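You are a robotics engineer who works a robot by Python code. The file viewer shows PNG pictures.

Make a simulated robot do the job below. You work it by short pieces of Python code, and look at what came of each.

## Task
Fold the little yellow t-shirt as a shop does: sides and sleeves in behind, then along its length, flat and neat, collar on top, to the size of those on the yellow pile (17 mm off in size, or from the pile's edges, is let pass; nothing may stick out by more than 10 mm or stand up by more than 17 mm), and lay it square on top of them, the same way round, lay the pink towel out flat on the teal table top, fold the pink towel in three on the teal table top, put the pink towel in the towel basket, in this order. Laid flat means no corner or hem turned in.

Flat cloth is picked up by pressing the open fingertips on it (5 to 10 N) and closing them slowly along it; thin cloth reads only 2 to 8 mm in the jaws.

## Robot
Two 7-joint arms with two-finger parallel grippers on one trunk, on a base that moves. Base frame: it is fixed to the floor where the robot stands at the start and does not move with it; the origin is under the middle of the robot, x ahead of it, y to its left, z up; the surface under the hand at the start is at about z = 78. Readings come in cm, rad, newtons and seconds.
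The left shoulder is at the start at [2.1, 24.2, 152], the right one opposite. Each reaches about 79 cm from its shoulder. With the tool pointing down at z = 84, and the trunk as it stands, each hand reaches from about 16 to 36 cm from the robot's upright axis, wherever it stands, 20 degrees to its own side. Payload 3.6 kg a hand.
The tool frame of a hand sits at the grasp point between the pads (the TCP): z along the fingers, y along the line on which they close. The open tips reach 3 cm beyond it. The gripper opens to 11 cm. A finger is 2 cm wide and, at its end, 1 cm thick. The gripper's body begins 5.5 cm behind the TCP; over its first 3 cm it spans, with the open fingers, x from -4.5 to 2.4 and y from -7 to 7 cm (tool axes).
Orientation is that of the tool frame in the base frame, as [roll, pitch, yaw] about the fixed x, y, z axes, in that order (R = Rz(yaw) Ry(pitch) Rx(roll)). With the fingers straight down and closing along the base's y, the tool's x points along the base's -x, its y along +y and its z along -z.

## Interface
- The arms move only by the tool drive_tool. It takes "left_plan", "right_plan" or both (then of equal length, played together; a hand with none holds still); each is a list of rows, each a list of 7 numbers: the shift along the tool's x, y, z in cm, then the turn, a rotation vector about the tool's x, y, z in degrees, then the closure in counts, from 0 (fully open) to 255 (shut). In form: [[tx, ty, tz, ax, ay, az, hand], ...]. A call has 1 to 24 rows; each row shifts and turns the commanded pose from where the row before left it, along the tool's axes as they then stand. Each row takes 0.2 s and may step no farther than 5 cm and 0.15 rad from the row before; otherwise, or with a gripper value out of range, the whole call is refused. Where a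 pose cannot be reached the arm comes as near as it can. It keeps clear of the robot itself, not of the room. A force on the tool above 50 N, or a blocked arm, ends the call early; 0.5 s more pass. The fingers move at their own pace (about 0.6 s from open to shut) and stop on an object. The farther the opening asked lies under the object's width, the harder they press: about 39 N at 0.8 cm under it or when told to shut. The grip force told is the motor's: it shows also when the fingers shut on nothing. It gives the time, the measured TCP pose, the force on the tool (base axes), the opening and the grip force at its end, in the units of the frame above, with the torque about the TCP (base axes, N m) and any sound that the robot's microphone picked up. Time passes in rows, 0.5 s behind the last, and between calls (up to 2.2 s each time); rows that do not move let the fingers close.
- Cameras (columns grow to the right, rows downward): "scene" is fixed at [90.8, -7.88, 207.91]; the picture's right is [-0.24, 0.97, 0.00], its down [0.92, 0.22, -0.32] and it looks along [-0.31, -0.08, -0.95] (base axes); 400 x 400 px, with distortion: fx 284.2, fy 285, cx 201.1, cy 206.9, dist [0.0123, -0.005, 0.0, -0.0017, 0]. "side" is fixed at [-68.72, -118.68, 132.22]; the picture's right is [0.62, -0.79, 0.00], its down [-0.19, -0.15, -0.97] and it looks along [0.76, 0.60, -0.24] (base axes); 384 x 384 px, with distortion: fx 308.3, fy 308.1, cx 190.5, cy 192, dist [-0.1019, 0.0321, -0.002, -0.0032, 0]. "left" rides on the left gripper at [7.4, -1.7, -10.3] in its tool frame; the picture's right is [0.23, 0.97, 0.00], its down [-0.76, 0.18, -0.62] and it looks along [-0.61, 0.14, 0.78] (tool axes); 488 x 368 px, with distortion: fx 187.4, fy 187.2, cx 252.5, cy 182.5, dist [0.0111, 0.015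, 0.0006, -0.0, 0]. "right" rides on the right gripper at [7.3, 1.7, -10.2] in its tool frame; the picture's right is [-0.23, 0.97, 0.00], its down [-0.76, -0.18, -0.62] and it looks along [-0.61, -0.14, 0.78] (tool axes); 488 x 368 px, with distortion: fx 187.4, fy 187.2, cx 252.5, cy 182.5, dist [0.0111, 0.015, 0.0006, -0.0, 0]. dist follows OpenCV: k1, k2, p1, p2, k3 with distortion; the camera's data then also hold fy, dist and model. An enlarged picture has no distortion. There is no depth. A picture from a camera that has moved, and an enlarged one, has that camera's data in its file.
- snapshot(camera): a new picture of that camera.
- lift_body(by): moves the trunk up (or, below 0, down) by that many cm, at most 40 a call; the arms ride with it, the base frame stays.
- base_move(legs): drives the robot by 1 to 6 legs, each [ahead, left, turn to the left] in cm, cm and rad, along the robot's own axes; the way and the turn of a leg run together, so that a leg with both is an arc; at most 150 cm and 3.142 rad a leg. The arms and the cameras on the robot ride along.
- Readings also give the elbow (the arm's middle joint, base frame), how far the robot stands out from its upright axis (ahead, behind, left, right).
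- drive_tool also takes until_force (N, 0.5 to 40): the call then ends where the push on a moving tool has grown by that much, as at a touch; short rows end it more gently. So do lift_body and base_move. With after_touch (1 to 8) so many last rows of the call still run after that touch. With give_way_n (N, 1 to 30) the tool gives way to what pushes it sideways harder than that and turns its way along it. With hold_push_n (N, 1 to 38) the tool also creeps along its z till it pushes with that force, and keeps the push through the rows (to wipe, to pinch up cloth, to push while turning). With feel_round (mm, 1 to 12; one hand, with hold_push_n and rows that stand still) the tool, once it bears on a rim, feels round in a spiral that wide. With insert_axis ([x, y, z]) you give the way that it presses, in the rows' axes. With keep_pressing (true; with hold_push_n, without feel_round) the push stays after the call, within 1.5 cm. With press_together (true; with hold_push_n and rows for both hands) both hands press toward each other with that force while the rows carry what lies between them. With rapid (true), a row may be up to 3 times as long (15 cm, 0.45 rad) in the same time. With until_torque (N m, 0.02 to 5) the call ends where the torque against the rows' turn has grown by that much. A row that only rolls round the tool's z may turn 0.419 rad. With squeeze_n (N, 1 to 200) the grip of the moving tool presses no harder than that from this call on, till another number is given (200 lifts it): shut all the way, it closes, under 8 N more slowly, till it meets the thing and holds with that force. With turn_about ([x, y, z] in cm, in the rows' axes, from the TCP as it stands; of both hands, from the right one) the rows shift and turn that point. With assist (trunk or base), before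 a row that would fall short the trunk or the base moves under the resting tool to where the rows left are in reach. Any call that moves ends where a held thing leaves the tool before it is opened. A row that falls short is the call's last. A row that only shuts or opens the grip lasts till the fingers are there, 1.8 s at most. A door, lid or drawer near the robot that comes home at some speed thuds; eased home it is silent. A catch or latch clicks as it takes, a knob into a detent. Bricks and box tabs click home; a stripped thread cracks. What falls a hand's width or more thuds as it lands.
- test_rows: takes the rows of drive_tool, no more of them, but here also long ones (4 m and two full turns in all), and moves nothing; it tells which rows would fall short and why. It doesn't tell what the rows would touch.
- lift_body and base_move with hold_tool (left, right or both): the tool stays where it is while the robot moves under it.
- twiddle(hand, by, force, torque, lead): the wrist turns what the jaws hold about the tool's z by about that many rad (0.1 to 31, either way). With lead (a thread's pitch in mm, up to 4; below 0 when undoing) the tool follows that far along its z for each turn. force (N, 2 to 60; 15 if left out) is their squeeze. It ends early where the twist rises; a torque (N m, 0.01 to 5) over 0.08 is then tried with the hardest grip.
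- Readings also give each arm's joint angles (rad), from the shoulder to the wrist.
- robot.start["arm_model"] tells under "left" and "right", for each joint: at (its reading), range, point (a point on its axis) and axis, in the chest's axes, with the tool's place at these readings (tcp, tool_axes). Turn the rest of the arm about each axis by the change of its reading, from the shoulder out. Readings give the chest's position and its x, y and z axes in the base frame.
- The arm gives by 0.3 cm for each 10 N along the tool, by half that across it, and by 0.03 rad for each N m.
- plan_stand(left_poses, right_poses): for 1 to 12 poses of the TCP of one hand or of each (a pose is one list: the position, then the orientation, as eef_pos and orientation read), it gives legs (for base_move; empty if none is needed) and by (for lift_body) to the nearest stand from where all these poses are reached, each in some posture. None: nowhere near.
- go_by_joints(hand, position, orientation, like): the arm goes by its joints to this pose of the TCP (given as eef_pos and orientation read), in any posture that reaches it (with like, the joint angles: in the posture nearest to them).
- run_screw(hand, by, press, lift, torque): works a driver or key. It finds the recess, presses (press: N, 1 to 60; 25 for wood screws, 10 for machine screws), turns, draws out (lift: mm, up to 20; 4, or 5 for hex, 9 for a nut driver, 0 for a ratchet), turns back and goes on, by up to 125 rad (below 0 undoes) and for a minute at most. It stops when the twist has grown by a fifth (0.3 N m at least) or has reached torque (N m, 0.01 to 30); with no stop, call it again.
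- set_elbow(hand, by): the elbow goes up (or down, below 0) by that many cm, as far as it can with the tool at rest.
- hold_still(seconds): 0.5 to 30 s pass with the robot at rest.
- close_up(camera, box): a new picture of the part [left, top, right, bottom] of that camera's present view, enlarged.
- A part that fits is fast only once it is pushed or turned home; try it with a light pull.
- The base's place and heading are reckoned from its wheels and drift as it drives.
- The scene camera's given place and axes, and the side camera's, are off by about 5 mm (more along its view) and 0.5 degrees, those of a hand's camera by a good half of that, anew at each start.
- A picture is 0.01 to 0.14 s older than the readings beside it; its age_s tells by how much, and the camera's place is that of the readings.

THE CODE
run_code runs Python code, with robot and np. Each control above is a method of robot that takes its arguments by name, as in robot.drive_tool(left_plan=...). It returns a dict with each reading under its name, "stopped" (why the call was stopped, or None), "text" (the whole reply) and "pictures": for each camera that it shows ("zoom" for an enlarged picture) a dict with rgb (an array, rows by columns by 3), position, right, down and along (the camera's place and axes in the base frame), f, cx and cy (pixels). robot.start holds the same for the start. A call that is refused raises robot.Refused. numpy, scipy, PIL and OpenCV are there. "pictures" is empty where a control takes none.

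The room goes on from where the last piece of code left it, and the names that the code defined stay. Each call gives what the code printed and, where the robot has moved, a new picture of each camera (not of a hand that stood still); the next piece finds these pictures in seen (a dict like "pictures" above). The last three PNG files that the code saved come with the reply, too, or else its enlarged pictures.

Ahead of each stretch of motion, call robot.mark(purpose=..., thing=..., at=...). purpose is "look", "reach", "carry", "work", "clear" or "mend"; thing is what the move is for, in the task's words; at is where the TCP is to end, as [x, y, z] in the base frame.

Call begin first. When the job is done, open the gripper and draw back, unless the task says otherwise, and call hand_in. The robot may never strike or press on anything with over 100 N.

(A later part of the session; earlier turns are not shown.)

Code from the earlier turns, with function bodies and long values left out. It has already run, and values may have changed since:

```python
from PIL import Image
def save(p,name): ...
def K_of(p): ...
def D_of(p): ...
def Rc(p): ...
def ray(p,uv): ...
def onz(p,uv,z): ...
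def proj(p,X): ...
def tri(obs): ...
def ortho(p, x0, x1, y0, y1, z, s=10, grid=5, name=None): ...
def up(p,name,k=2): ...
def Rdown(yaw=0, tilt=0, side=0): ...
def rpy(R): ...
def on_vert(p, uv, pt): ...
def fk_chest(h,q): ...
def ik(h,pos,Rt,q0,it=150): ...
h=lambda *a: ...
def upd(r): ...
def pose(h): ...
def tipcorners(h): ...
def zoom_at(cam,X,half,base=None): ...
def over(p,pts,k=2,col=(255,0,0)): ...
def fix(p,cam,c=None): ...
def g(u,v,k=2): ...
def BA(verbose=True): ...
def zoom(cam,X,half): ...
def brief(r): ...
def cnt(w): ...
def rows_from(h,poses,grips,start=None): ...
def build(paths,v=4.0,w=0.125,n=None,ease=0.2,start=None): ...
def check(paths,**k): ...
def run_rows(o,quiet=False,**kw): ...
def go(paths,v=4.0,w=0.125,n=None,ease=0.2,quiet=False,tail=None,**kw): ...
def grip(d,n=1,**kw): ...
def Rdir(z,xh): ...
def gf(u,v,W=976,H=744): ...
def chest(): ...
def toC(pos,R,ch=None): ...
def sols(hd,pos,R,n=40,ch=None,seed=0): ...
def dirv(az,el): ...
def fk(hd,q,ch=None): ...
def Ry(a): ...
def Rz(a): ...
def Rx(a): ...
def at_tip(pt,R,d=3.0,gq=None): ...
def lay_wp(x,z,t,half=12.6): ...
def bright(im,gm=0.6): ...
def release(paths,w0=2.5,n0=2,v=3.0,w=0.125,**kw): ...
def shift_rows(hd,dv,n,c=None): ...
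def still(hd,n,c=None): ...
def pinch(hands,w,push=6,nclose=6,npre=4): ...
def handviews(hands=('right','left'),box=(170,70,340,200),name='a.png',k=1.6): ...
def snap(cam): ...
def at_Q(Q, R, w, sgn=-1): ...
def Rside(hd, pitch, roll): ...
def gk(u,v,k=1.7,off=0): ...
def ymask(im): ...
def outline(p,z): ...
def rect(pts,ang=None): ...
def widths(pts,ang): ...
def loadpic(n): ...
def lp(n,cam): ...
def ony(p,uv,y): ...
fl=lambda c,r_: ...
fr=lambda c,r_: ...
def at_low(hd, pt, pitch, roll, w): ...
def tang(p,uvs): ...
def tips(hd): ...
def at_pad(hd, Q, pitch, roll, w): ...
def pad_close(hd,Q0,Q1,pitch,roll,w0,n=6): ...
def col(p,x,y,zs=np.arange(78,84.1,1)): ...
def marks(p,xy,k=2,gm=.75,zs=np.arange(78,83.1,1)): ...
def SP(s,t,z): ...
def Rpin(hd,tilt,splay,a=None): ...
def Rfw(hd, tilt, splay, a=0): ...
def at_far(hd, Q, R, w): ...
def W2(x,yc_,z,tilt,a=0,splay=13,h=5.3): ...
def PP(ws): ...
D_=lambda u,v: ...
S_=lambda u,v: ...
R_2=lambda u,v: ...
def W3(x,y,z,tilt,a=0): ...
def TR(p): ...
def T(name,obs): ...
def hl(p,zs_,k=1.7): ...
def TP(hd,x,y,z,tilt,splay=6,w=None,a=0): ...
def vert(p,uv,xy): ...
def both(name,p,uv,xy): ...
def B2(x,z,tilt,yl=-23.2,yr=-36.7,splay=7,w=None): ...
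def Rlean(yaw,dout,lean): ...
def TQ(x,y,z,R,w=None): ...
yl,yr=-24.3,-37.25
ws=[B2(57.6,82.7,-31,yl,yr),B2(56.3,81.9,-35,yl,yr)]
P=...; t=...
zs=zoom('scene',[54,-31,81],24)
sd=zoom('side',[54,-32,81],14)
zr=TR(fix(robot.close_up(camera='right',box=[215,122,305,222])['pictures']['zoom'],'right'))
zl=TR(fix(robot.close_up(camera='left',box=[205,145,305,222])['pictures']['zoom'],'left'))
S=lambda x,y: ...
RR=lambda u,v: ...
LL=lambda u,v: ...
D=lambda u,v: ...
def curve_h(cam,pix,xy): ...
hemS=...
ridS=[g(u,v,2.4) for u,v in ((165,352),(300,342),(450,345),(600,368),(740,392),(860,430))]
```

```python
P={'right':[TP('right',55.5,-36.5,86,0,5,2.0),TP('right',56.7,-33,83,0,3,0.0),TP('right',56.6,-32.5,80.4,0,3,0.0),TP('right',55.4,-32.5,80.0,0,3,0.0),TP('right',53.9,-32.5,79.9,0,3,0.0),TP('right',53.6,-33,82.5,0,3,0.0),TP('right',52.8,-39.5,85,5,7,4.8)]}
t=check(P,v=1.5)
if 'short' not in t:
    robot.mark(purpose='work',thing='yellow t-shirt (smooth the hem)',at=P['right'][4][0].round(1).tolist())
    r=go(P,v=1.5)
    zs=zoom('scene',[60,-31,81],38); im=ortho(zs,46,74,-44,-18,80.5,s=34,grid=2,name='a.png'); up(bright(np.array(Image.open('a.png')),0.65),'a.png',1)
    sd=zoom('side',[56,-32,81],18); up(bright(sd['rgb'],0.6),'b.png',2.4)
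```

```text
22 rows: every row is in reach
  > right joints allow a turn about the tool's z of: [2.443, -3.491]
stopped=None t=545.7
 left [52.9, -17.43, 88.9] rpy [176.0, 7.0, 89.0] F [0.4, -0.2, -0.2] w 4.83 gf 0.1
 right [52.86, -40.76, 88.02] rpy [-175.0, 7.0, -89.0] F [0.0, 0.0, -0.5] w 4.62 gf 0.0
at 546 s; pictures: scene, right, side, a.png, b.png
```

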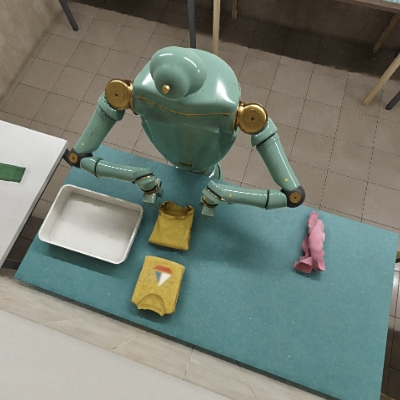

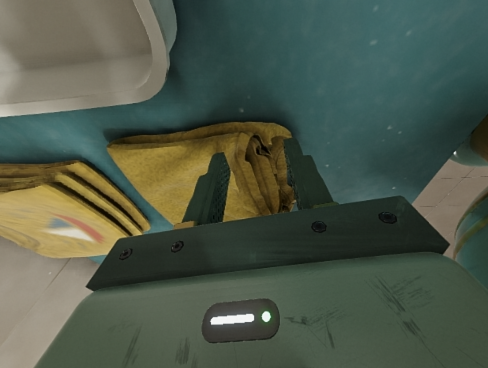

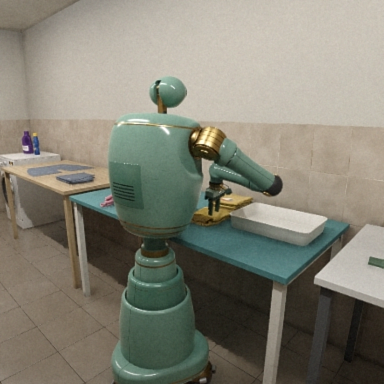

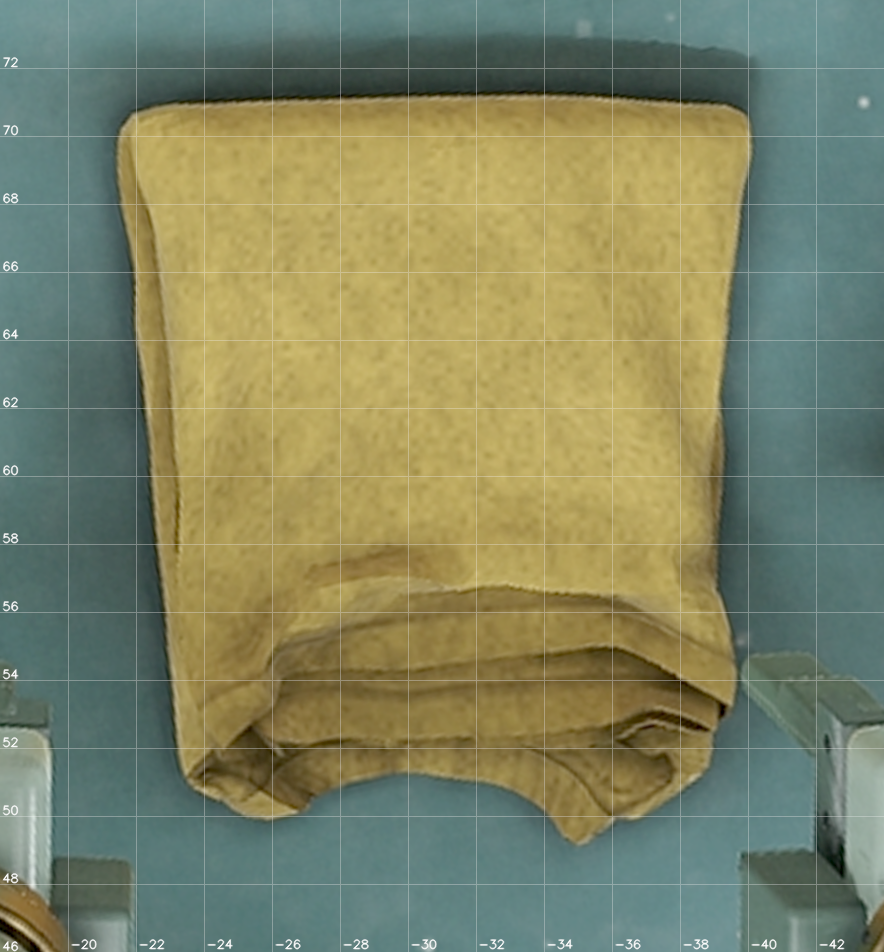

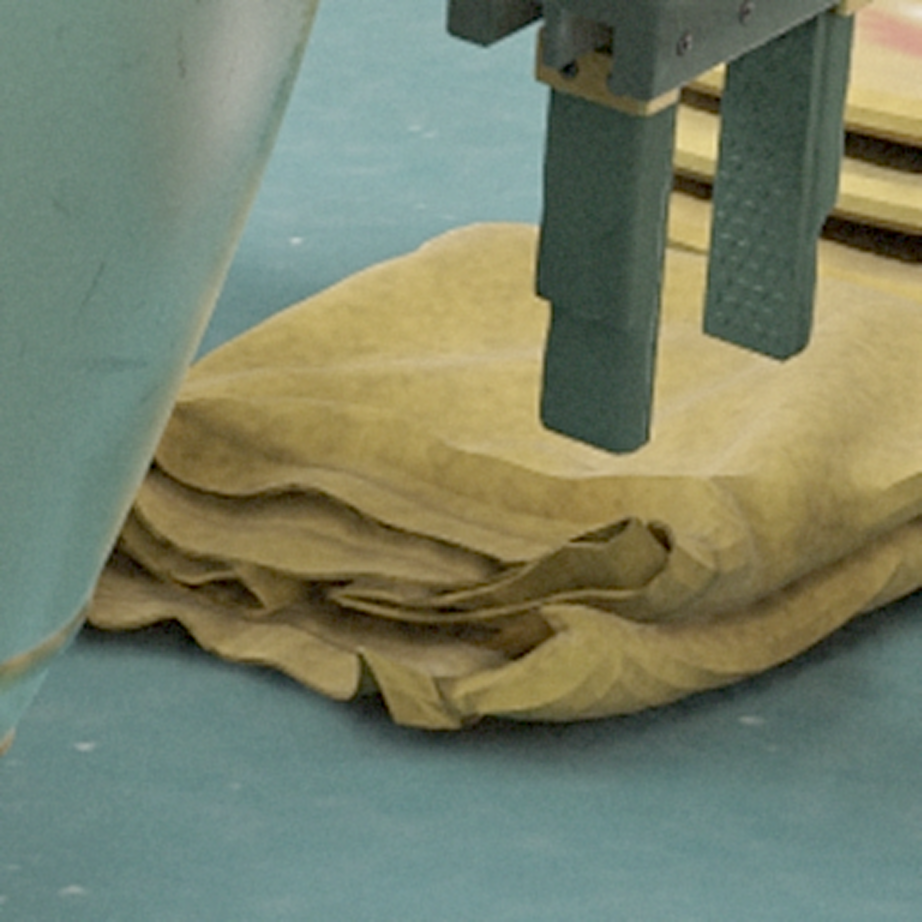

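```python
P={'left':[TP('left',52.0,-23.5,83.5,8,7,5.4),TP('left',51.9,-24.9,81.2,8,7,5.4),TP('left',51.9,-24.9,79.25,8,7,5.4)],
   'right':[TP('right',51.9,-37.5,83.2,8,7,5.4),TP('right',51.7,-36.7,81.2,8,7,5.4),TP('right',51.7,-36.7,79.05,8,7,5.4)]}
t=check(P,v=1.6)
if 'short' not in t:
    robot.mark(purpose='reach',thing='yellow t-shirt (open end)',at=P['left'][-1][0].round(1).tolist())
    r=go(P,v=1.6)
    Z=handviews(box=(170,70,340,200),name='a.png',k=1.7)
    sd=zoom('side',[54,-32,81],16); up(bright(sd['rgb'],0.6),'b.png',2.4)
```

```text
10 rows: every row is in reach
  > left joints allow a turn about the tool's z of: [4.014, -3.142] | right joints allow a turn about the tool's z of: [3.142, -4.014]
stopped=None t=548.0
 left [51.77, -25.39, 82.16] rpy [172.0, 7.0, 89.0] F [0.3, 0.0, -0.1] w 5.42 gf 0.1
 right [51.64, -37.93, 81.99] rpy [-172.0, 7.0, -89.0] F [0.0, -0.1, 0.1] w 5.22 gf 0.1
at 548 s; pictures: scene, right, left, side, a.png, b.png
```

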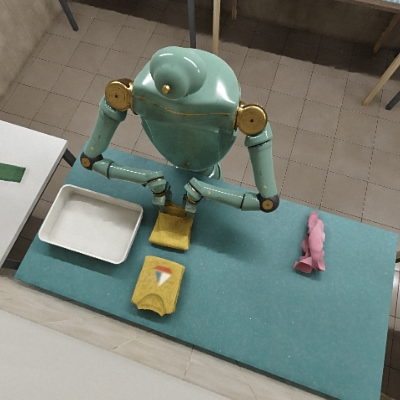

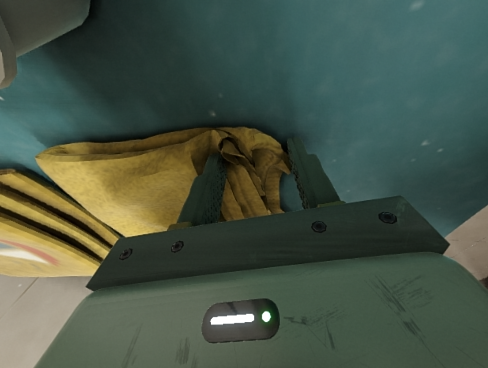

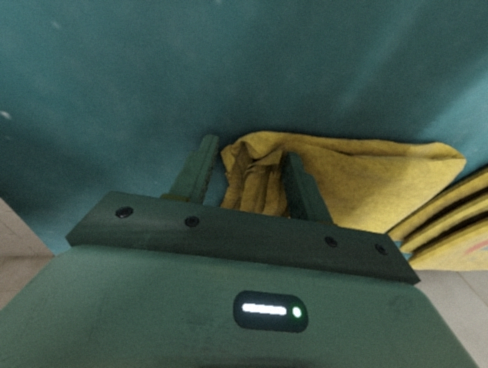

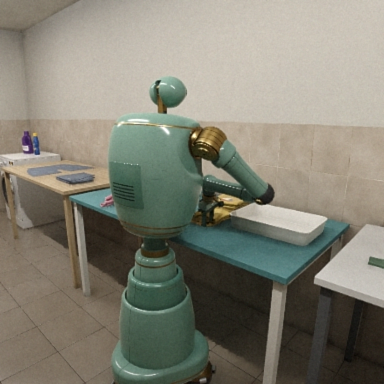

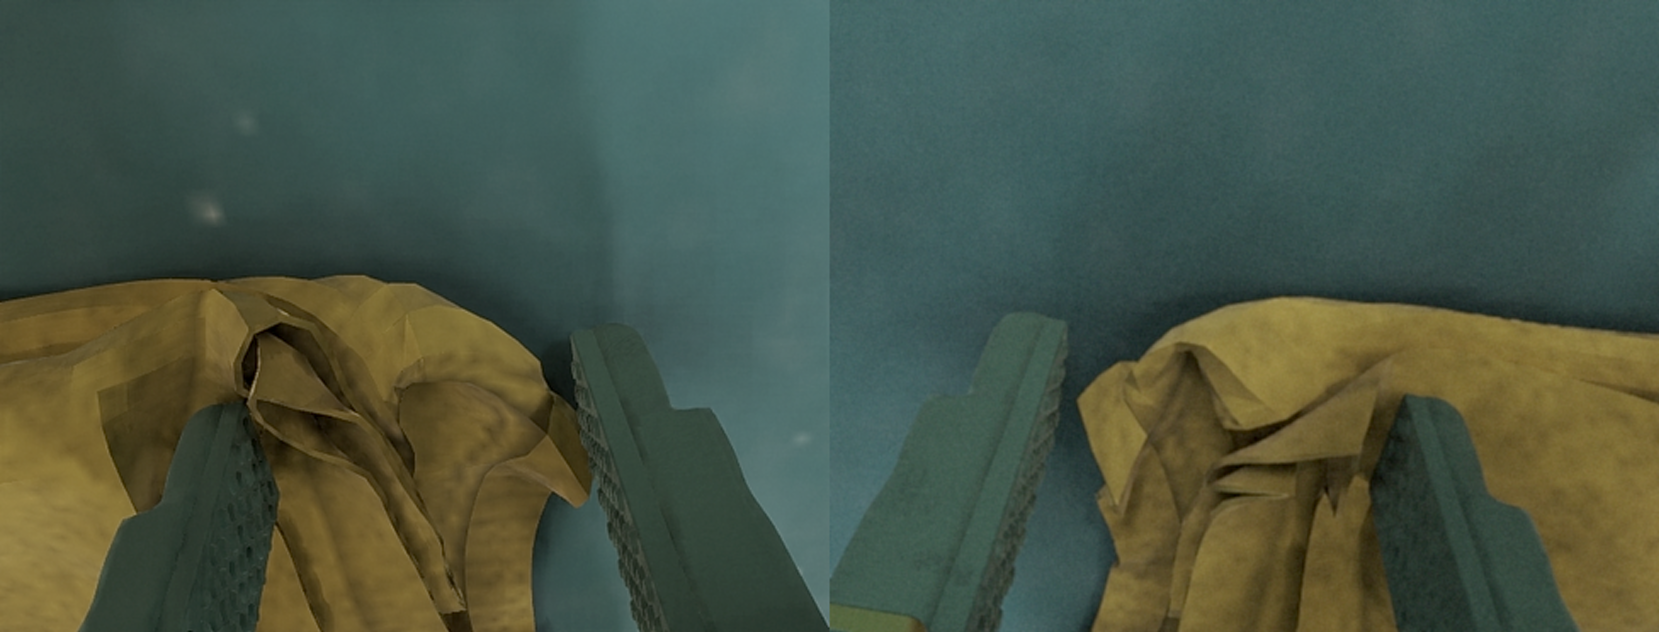

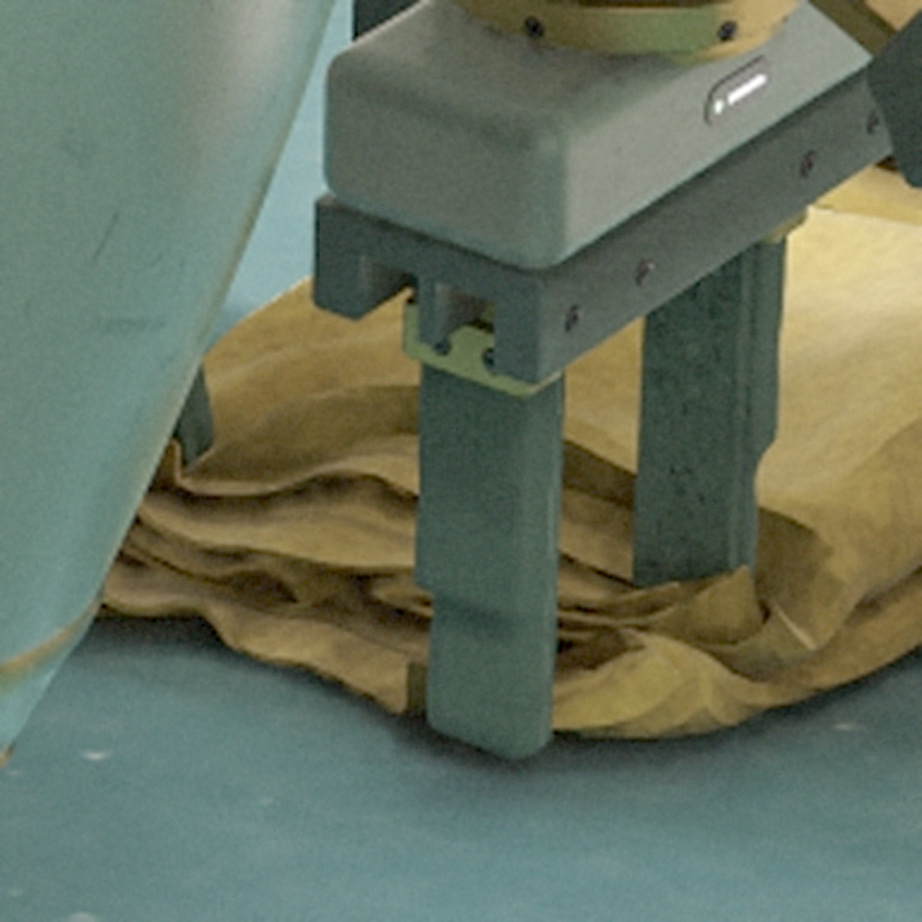

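```python
r=pinch(('left','right'),5.4,push=5,npre=3,nclose=7)
Z=handviews(box=(180,80,330,190),name='a.png',k=1.7)
sd=zoom('side',[54,-32,81],16); up(bright(sd['rgb'],0.6),'b.png',2.4)
```

```text
> left joints allow a turn about the tool's z of: [4.014, -3.142] | right joints allow a turn about the tool's z of: [3.142, -4.014]
stopped=None t=556.4
 left [51.79, -25.51, 82.0] rpy [171.0, 7.0, 89.0] F [1.0, -0.9, 5.2] w 0.64 gf 28.1
 right [51.66, -37.89, 82.04] rpy [-171.0, 7.0, -89.0] F [0.4, -0.1, 5.5] w 0.8 gf 15.0
at 556 s; pictures: scene, right, left, side, a.png, b.png
```

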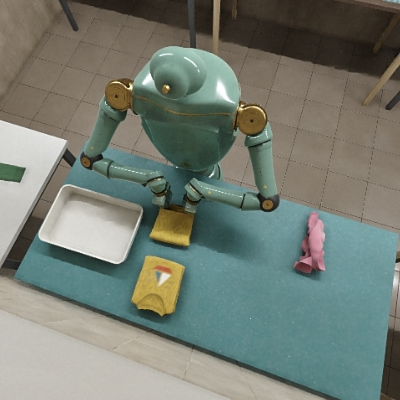

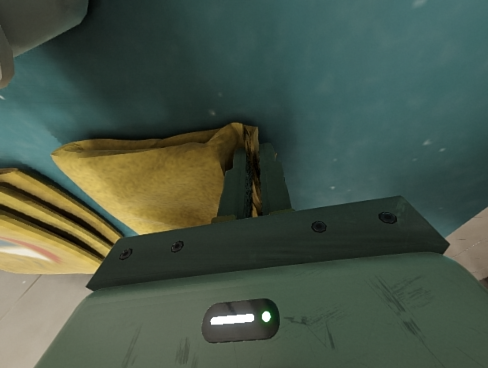

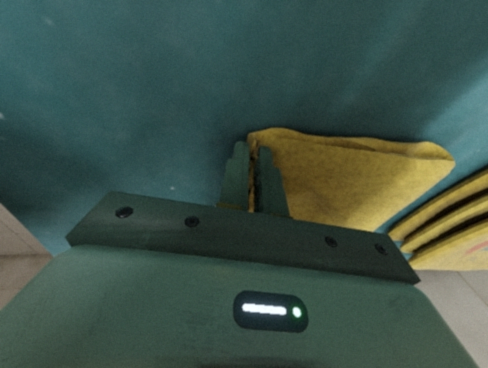

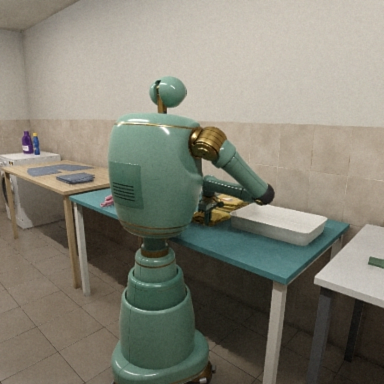

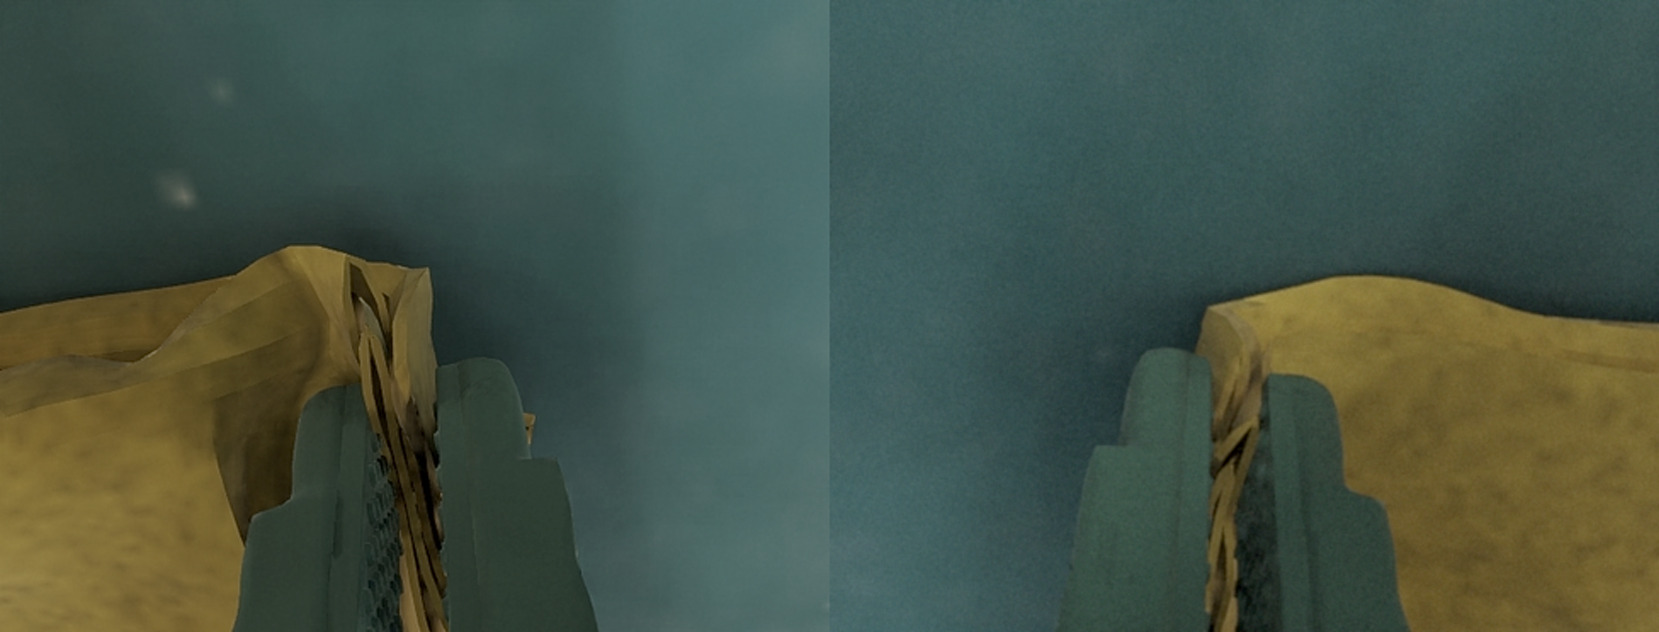

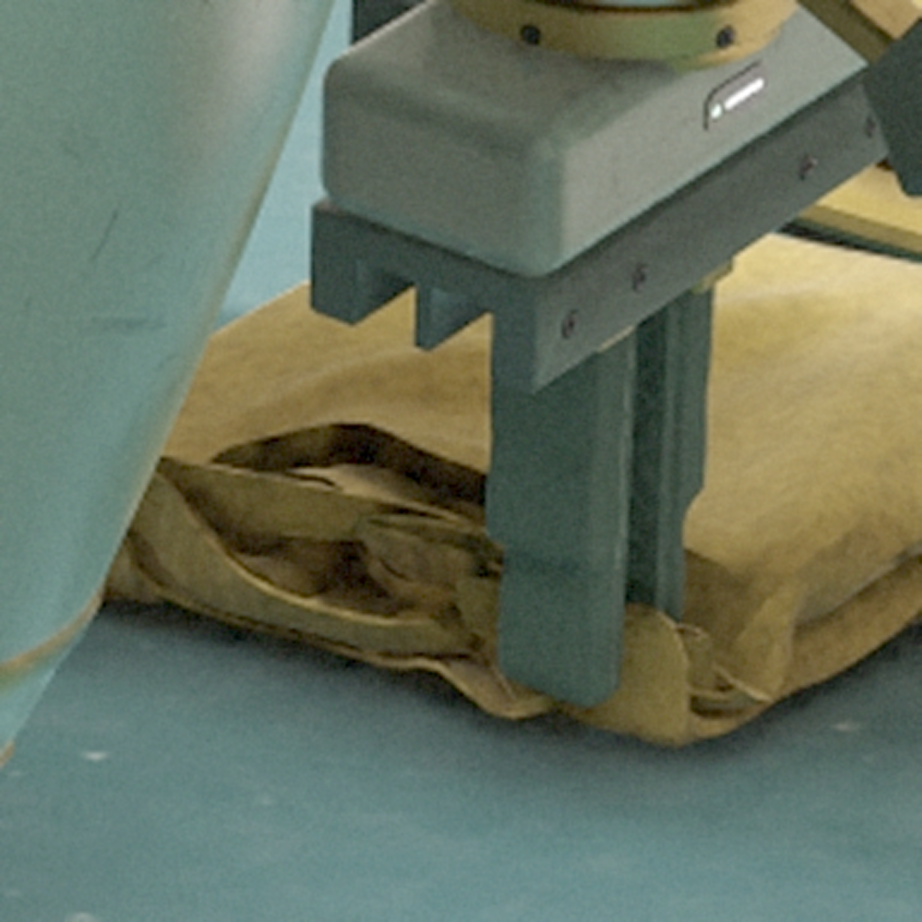

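```python
yl,yr=-24.1,-36.0
robot.mark(purpose='carry',thing='yellow t-shirt',at=[93,-24.5,91])
ws=[{'left':TP('left',52.6,-24.85,83,8,7),'right':TP('right',52.5,-36.7,83,8,7)},B2(57,90,7,-24.7,-36.6),B2(64,96.5,6,-24.4,-36.3),B2(71,101.5,6,yl,yr)]
P=PP(ws); t=check(P,v=1.8)
if 'short' not in t:
    r=go(P,v=1.8)
    Z=handviews(box=(140,40,370,200),name='a.png',k=1.7)
    sd=zoom('side',[71,-31,92],26); up(bright(sd['rgb'],0.6),'b.png',2.4)
    zs=zoom('scene',[71,-31,92],40); up(bright(zs['rgb'],0.7),'c.png',2.2)
```

```text
22 rows: every row is in reach
  > left joints allow a turn about the tool's z of: [3.665, -3.491] | right joints allow a turn about the tool's z of: [3.491, -3.665]
stopped=None t=561.2
 left [71.19, -24.79, 104.07] rpy [174.0, 6.0, 89.0] F [-0.1, -0.2, -0.4] w 0.62 gf 27.6
 right [71.15, -37.15, 104.09] rpy [-174.0, 7.0, -89.0] F [0.0, 0.0, -0.6] w 0.74 gf 11.8
at 562 s; pictures: scene, right, left, side, a.png, b.png, c.png
```

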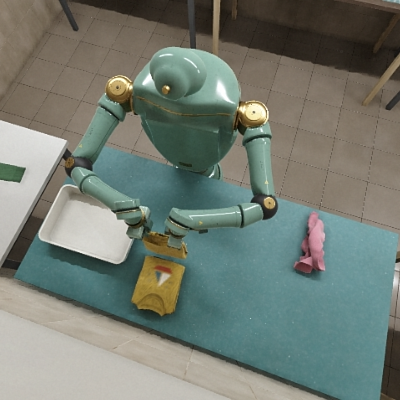

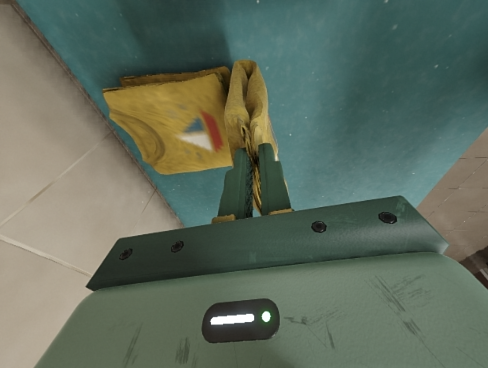

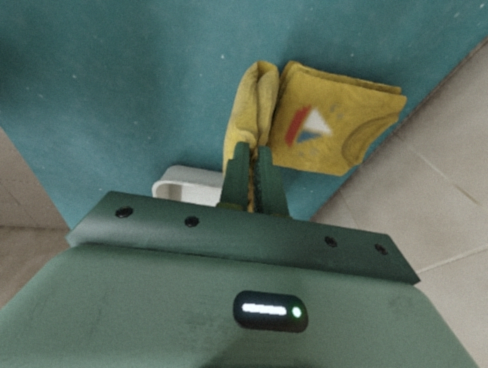

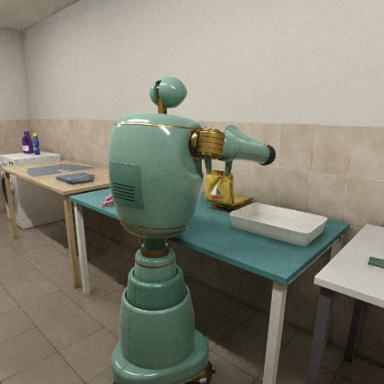

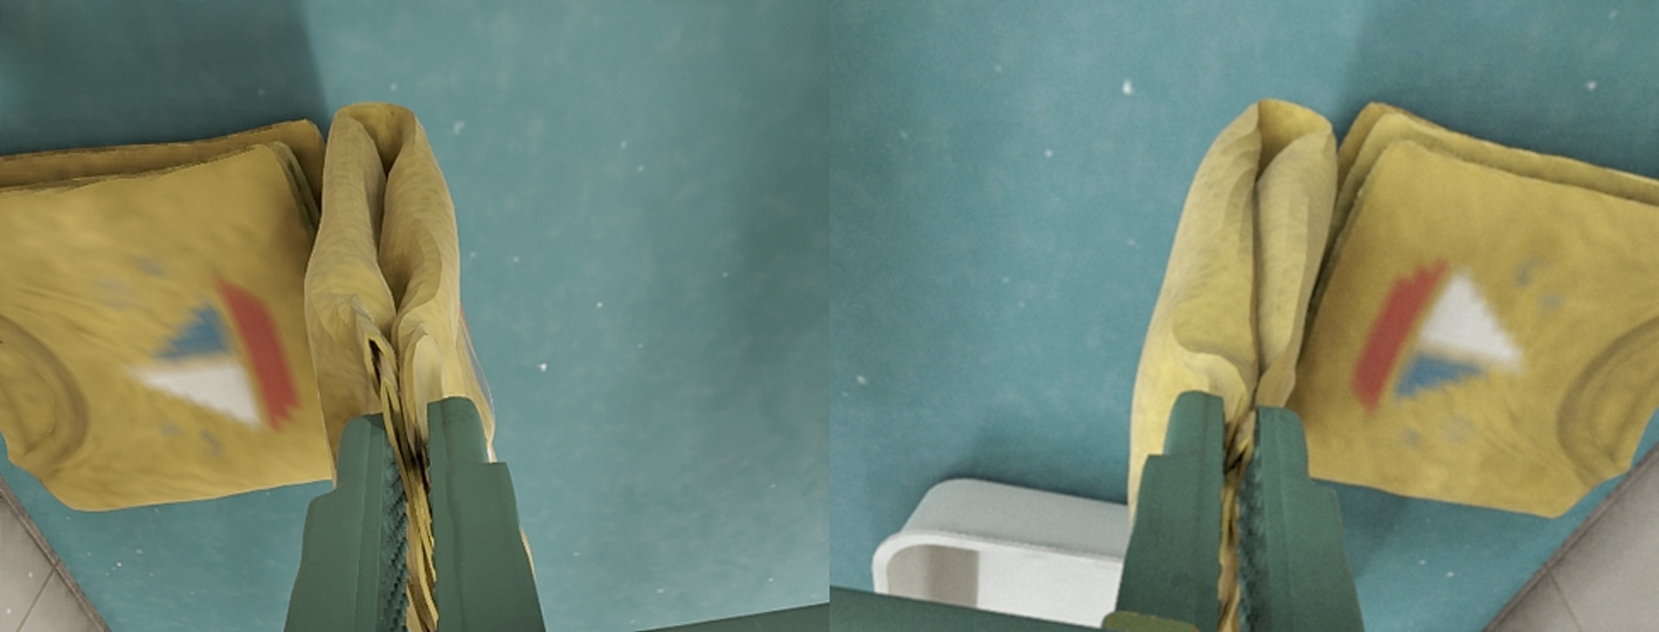

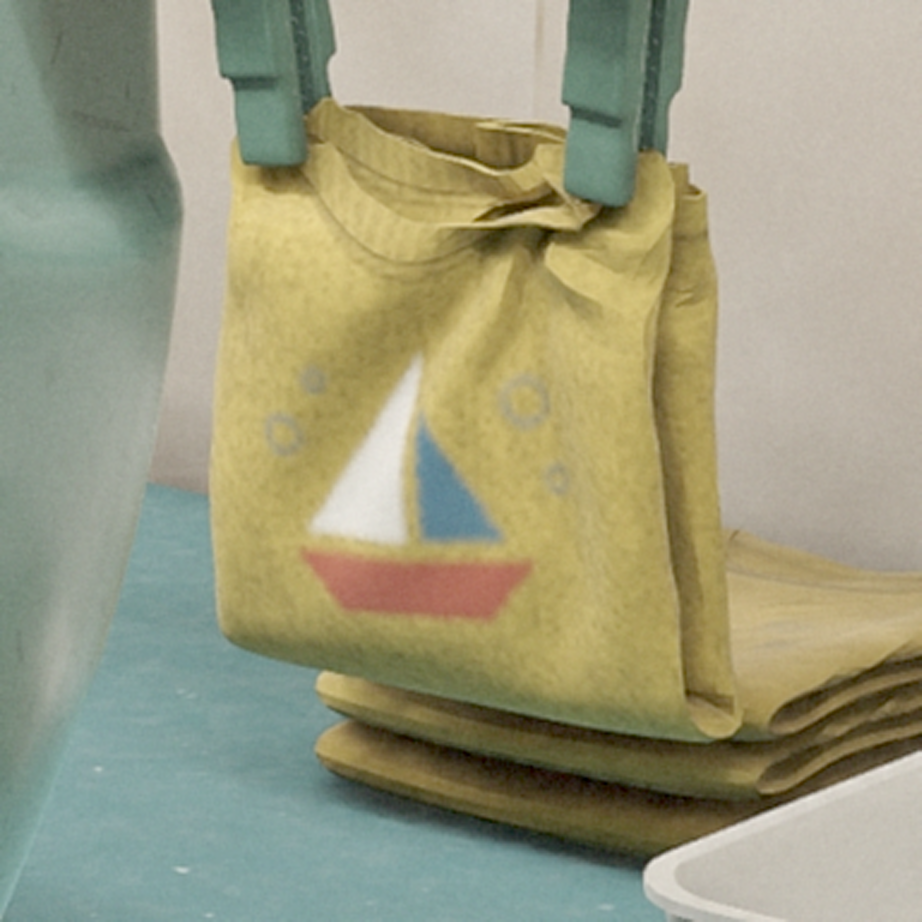

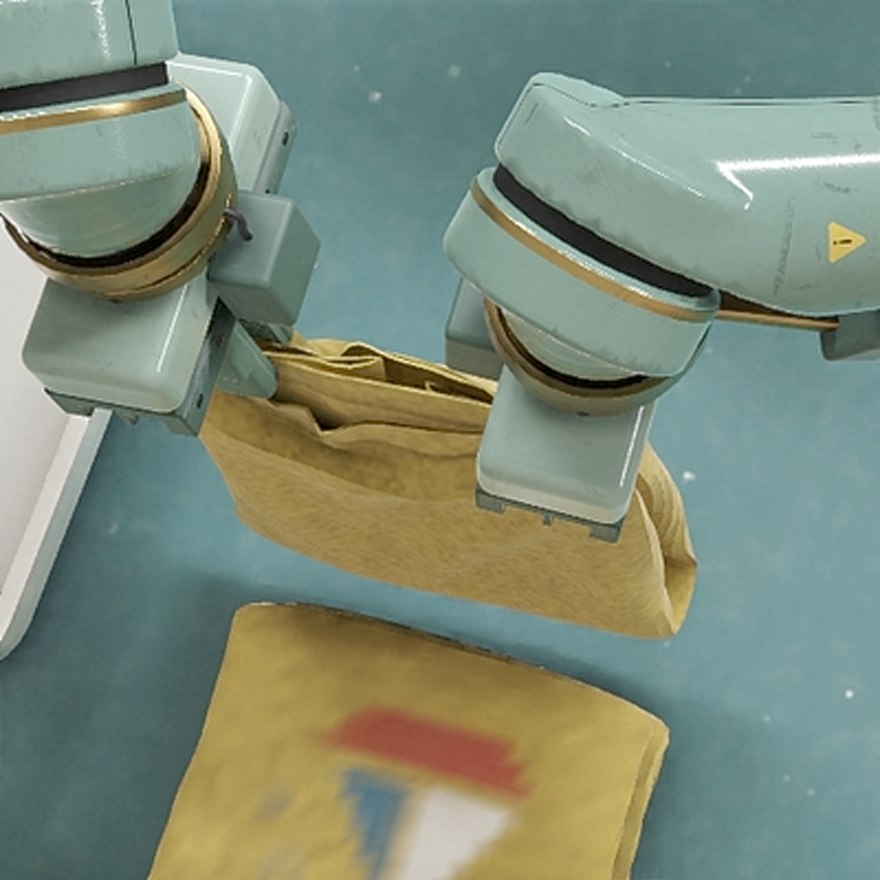

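```python
ZR,ZL=TR(Z['right']),TR(Z['left'])
RR=lambda u,v:(ZR,gk(u,v)); LL=lambda u,v:(ZL,gk(u,v,off=829.6)); D=lambda u,v:(sd,g(u,v,2.4)); S=lambda u,v:(zs,g(u,v,2.2))
T('R bottom',[D(718,737),RR(378,104)])
T('L bottom far',[S(672,634),LL(1330,125)]); T('L bottom near',[S(696,565),LL(1260,101)]); T('L bottom',[D(224,636),LL(1260,101)])
T('pile R corner',[S(238,608),RR(272,143)]); T('pile R corner',[D(772,725),RR(272,143)]); T('pile L corner',[S(655,718),LL(1398,142)])
for z in (83,84): print(z,onz(ZR,[gk(378,104),gk(335,112),gk(415,112),gk(272,143)],z).round(1).tolist(),onz(ZL,[gk(u,v,off=829.6) for u,v in ((1290,103),(1330,125),(1260,101),(1398,142))],z).round(1).tolist())
for x,z,tl in ((92,88,35),(93,88,35),(94,88,40),(95,88,40),(95,87,45),(96,88,45),(93,87,30)):
    print(x,z,tl,end=': '); check(PP([B2(x,z,tl,yl,yr,splay=9)]))
```

```text
R bottom [ 72.69 -38.85  84.01] [0.53 0.53]
L bottom far [ 75.09 -21.13  84.78] [0.17 0.17]
L bottom near [ 72.31 -20.86  85.07] [0.16 0.16]
L bottom [ 72.54 -20.95  84.14] [0.08 0.08]
pile R corner [ 77.44 -38.13  83.49] [0.51 0.51]
pile R corner [ 77.37 -38.18  83.14] [0.5 0.5]
pile L corner [ 78.23 -21.22  83.69] [0.02 0.02]
83 [[72.6, -38.1, 83.0], [74.3, -38.2, 83.0], [71.3, -37.6, 83.0], [77.2, -37.7, 83.0]] [[73.8, -20.9, 83.0], [75.6, -21.3, 83.0], [72.7, -21.1, 83.0], [78.5, -21.3, 83.0]]
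84 [[72.5, -38.4, 84.0], [74.1, -38.4, 84.0], [71.2, -37.8, 84.0], [76.9, -37.9, 84.0]] [[73.6, -20.8, 84.0], [75.3, -21.1, 84.0], [72.5, -20.9, 84.0], [78.1, -21.1, 84.0]]
92 88 35: 8 rows: every row is in reach
93 88 35: 8 rows: every row is in reach
94 88 40: 8 rows: every row is in reach
95 88 40: 9 rows: every row is in reach
95 87 45: 9 rows: every row is in reach
96 88 45: 9 rows: every row is in reach
93 87 30: 8 rows: every row is in reach
at 563 s; pictures: scene, side
```

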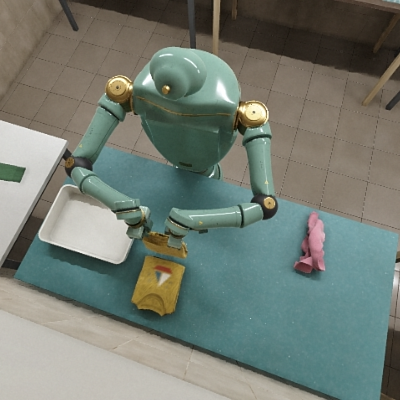

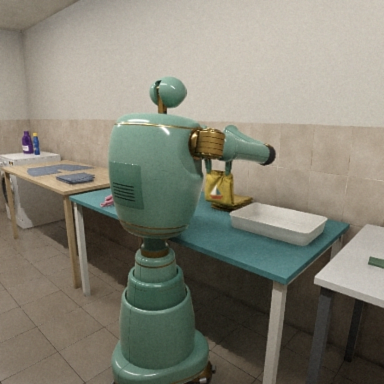

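```python
ws=[B2(74.5,100.3,8,yl,yr),B2(78.5,99.8,11,yl,yr),B2(83,98.3,16,yl,yr),B2(87.5,95.3,22,yl,yr),B2(90.3,92.2,27,yl,yr)]
P=PP(ws); t=check(P,v=1.3)
if 'short' not in t:
    r=go(P,v=1.3)
    Z=handviews(box=(170,20,440,200),name='a.png',k=1.7) if False else None
    zr=TR(fix(robot.close_up(camera='right',box=[200,20,440,200])['pictures']['zoom'],'right')); zl=TR(fix(robot.close_up(camera='left',box=[60,20,300,200])['pictures']['zoom'],'left'))
    up(bright(np.hstack([zr['rgb'],zl['rgb']]),0.75),'a.png',1.7)
    sd=zoom('side',[86,-31,86],24); up(bright(sd['rgb'],0.6),'b.png',2.4)
    zs=zoom('scene',[86,-30,85],45); ortho(zs,70,105,-48,-13,85.3,s=24,grid=5,name='c.png')
```

```text
21 rows: every row is in reach
  > left joints allow a turn about the tool's z of: [2.443, -4.014] | right joints allow a turn about the tool's z of: [3.665, -2.443]
stopped=None t=567.3
 left [89.24, -24.64, 94.88] rpy [153.0, 6.0, 87.0] F [-0.2, 0.0, -0.7] w 0.61 gf 27.1
 right [89.17, -37.31, 94.81] rpy [-153.0, 7.0, -87.0] F [-0.3, 0.1, -0.4] w 0.74 gf 11.7
at 567 s; pictures: scene, right, left, side, a.png, b.png, c.png
```

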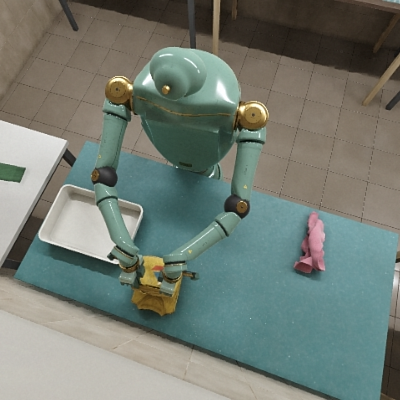

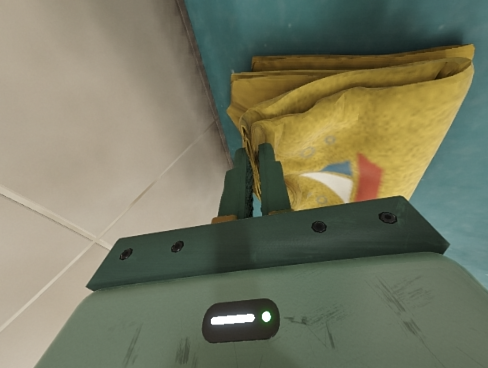

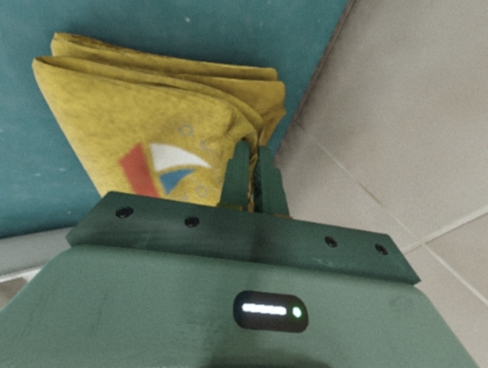

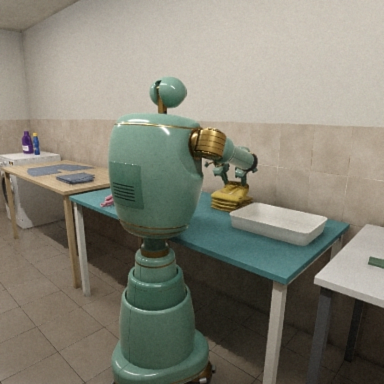

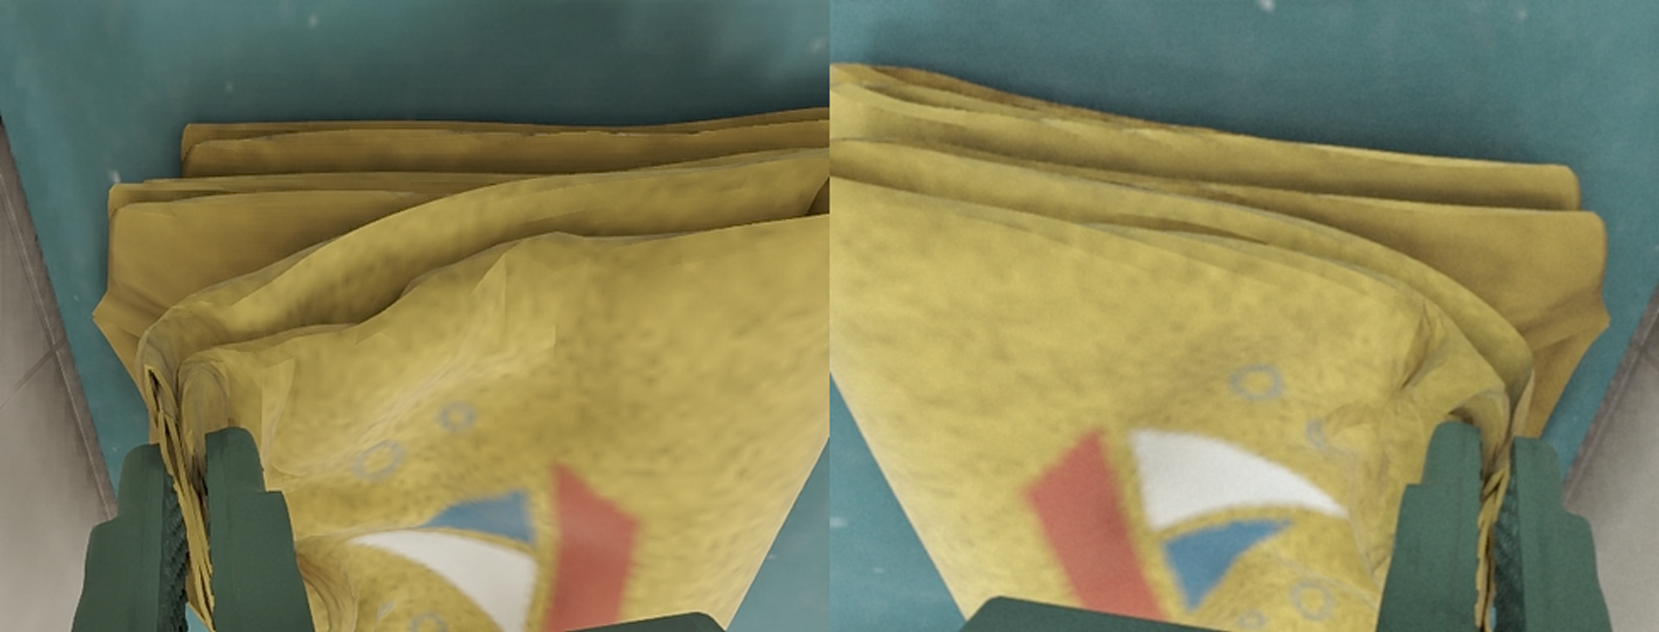

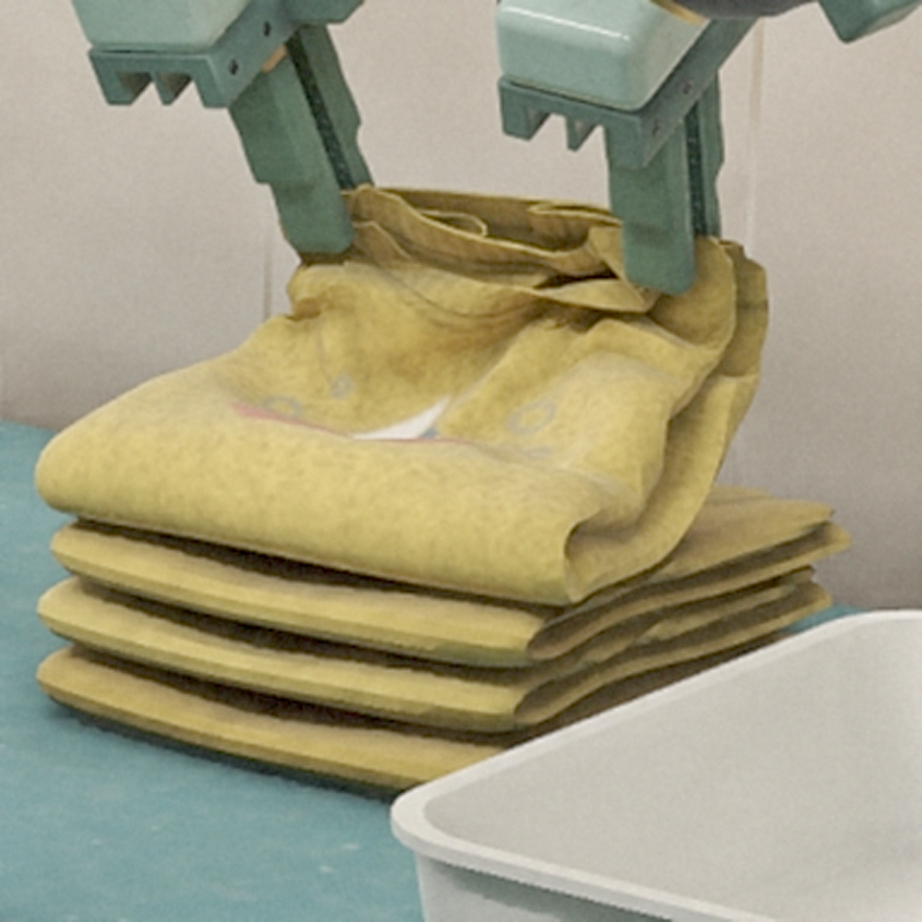

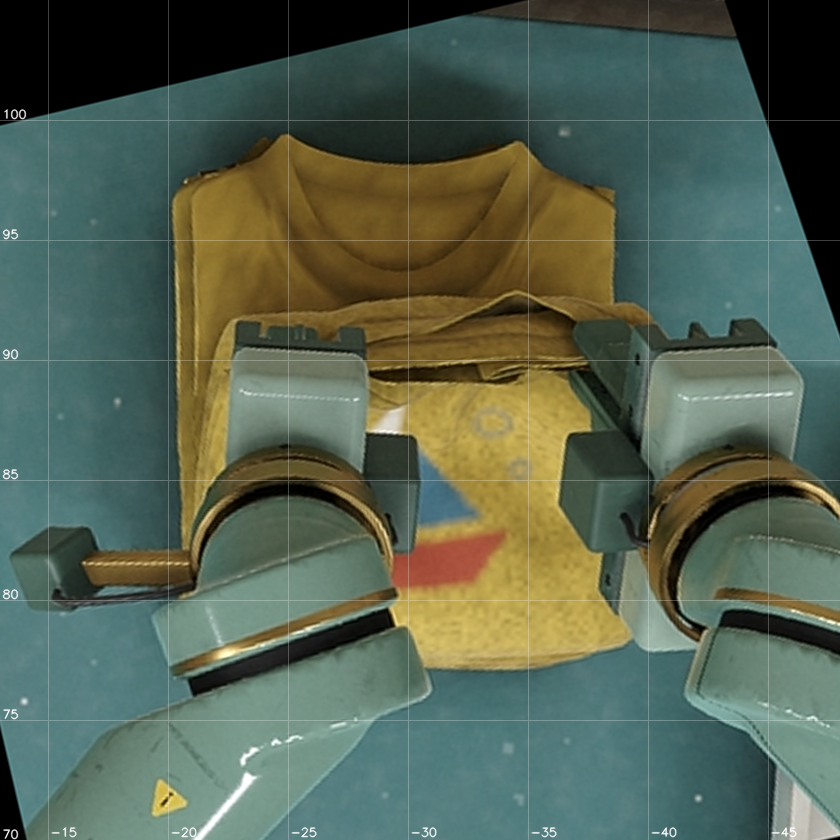

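```python
zr=TR(fix(robot.close_up(camera='right',box=[400,30,487,110])['pictures']['zoom'],'right')); zl=TR(fix(robot.close_up(camera='left',box=[15,20,115,96])['pictures']['zoom'],'left'))
up(bright(np.hstack([zr['rgb'],zl['rgb']]),0.75),'a.png',1.7)
zs3=zoom('scene',[79,-36,85],16); up(zs3,'b.png',2)
```

```text
at 567 s; pictures: a.png, b.png
```

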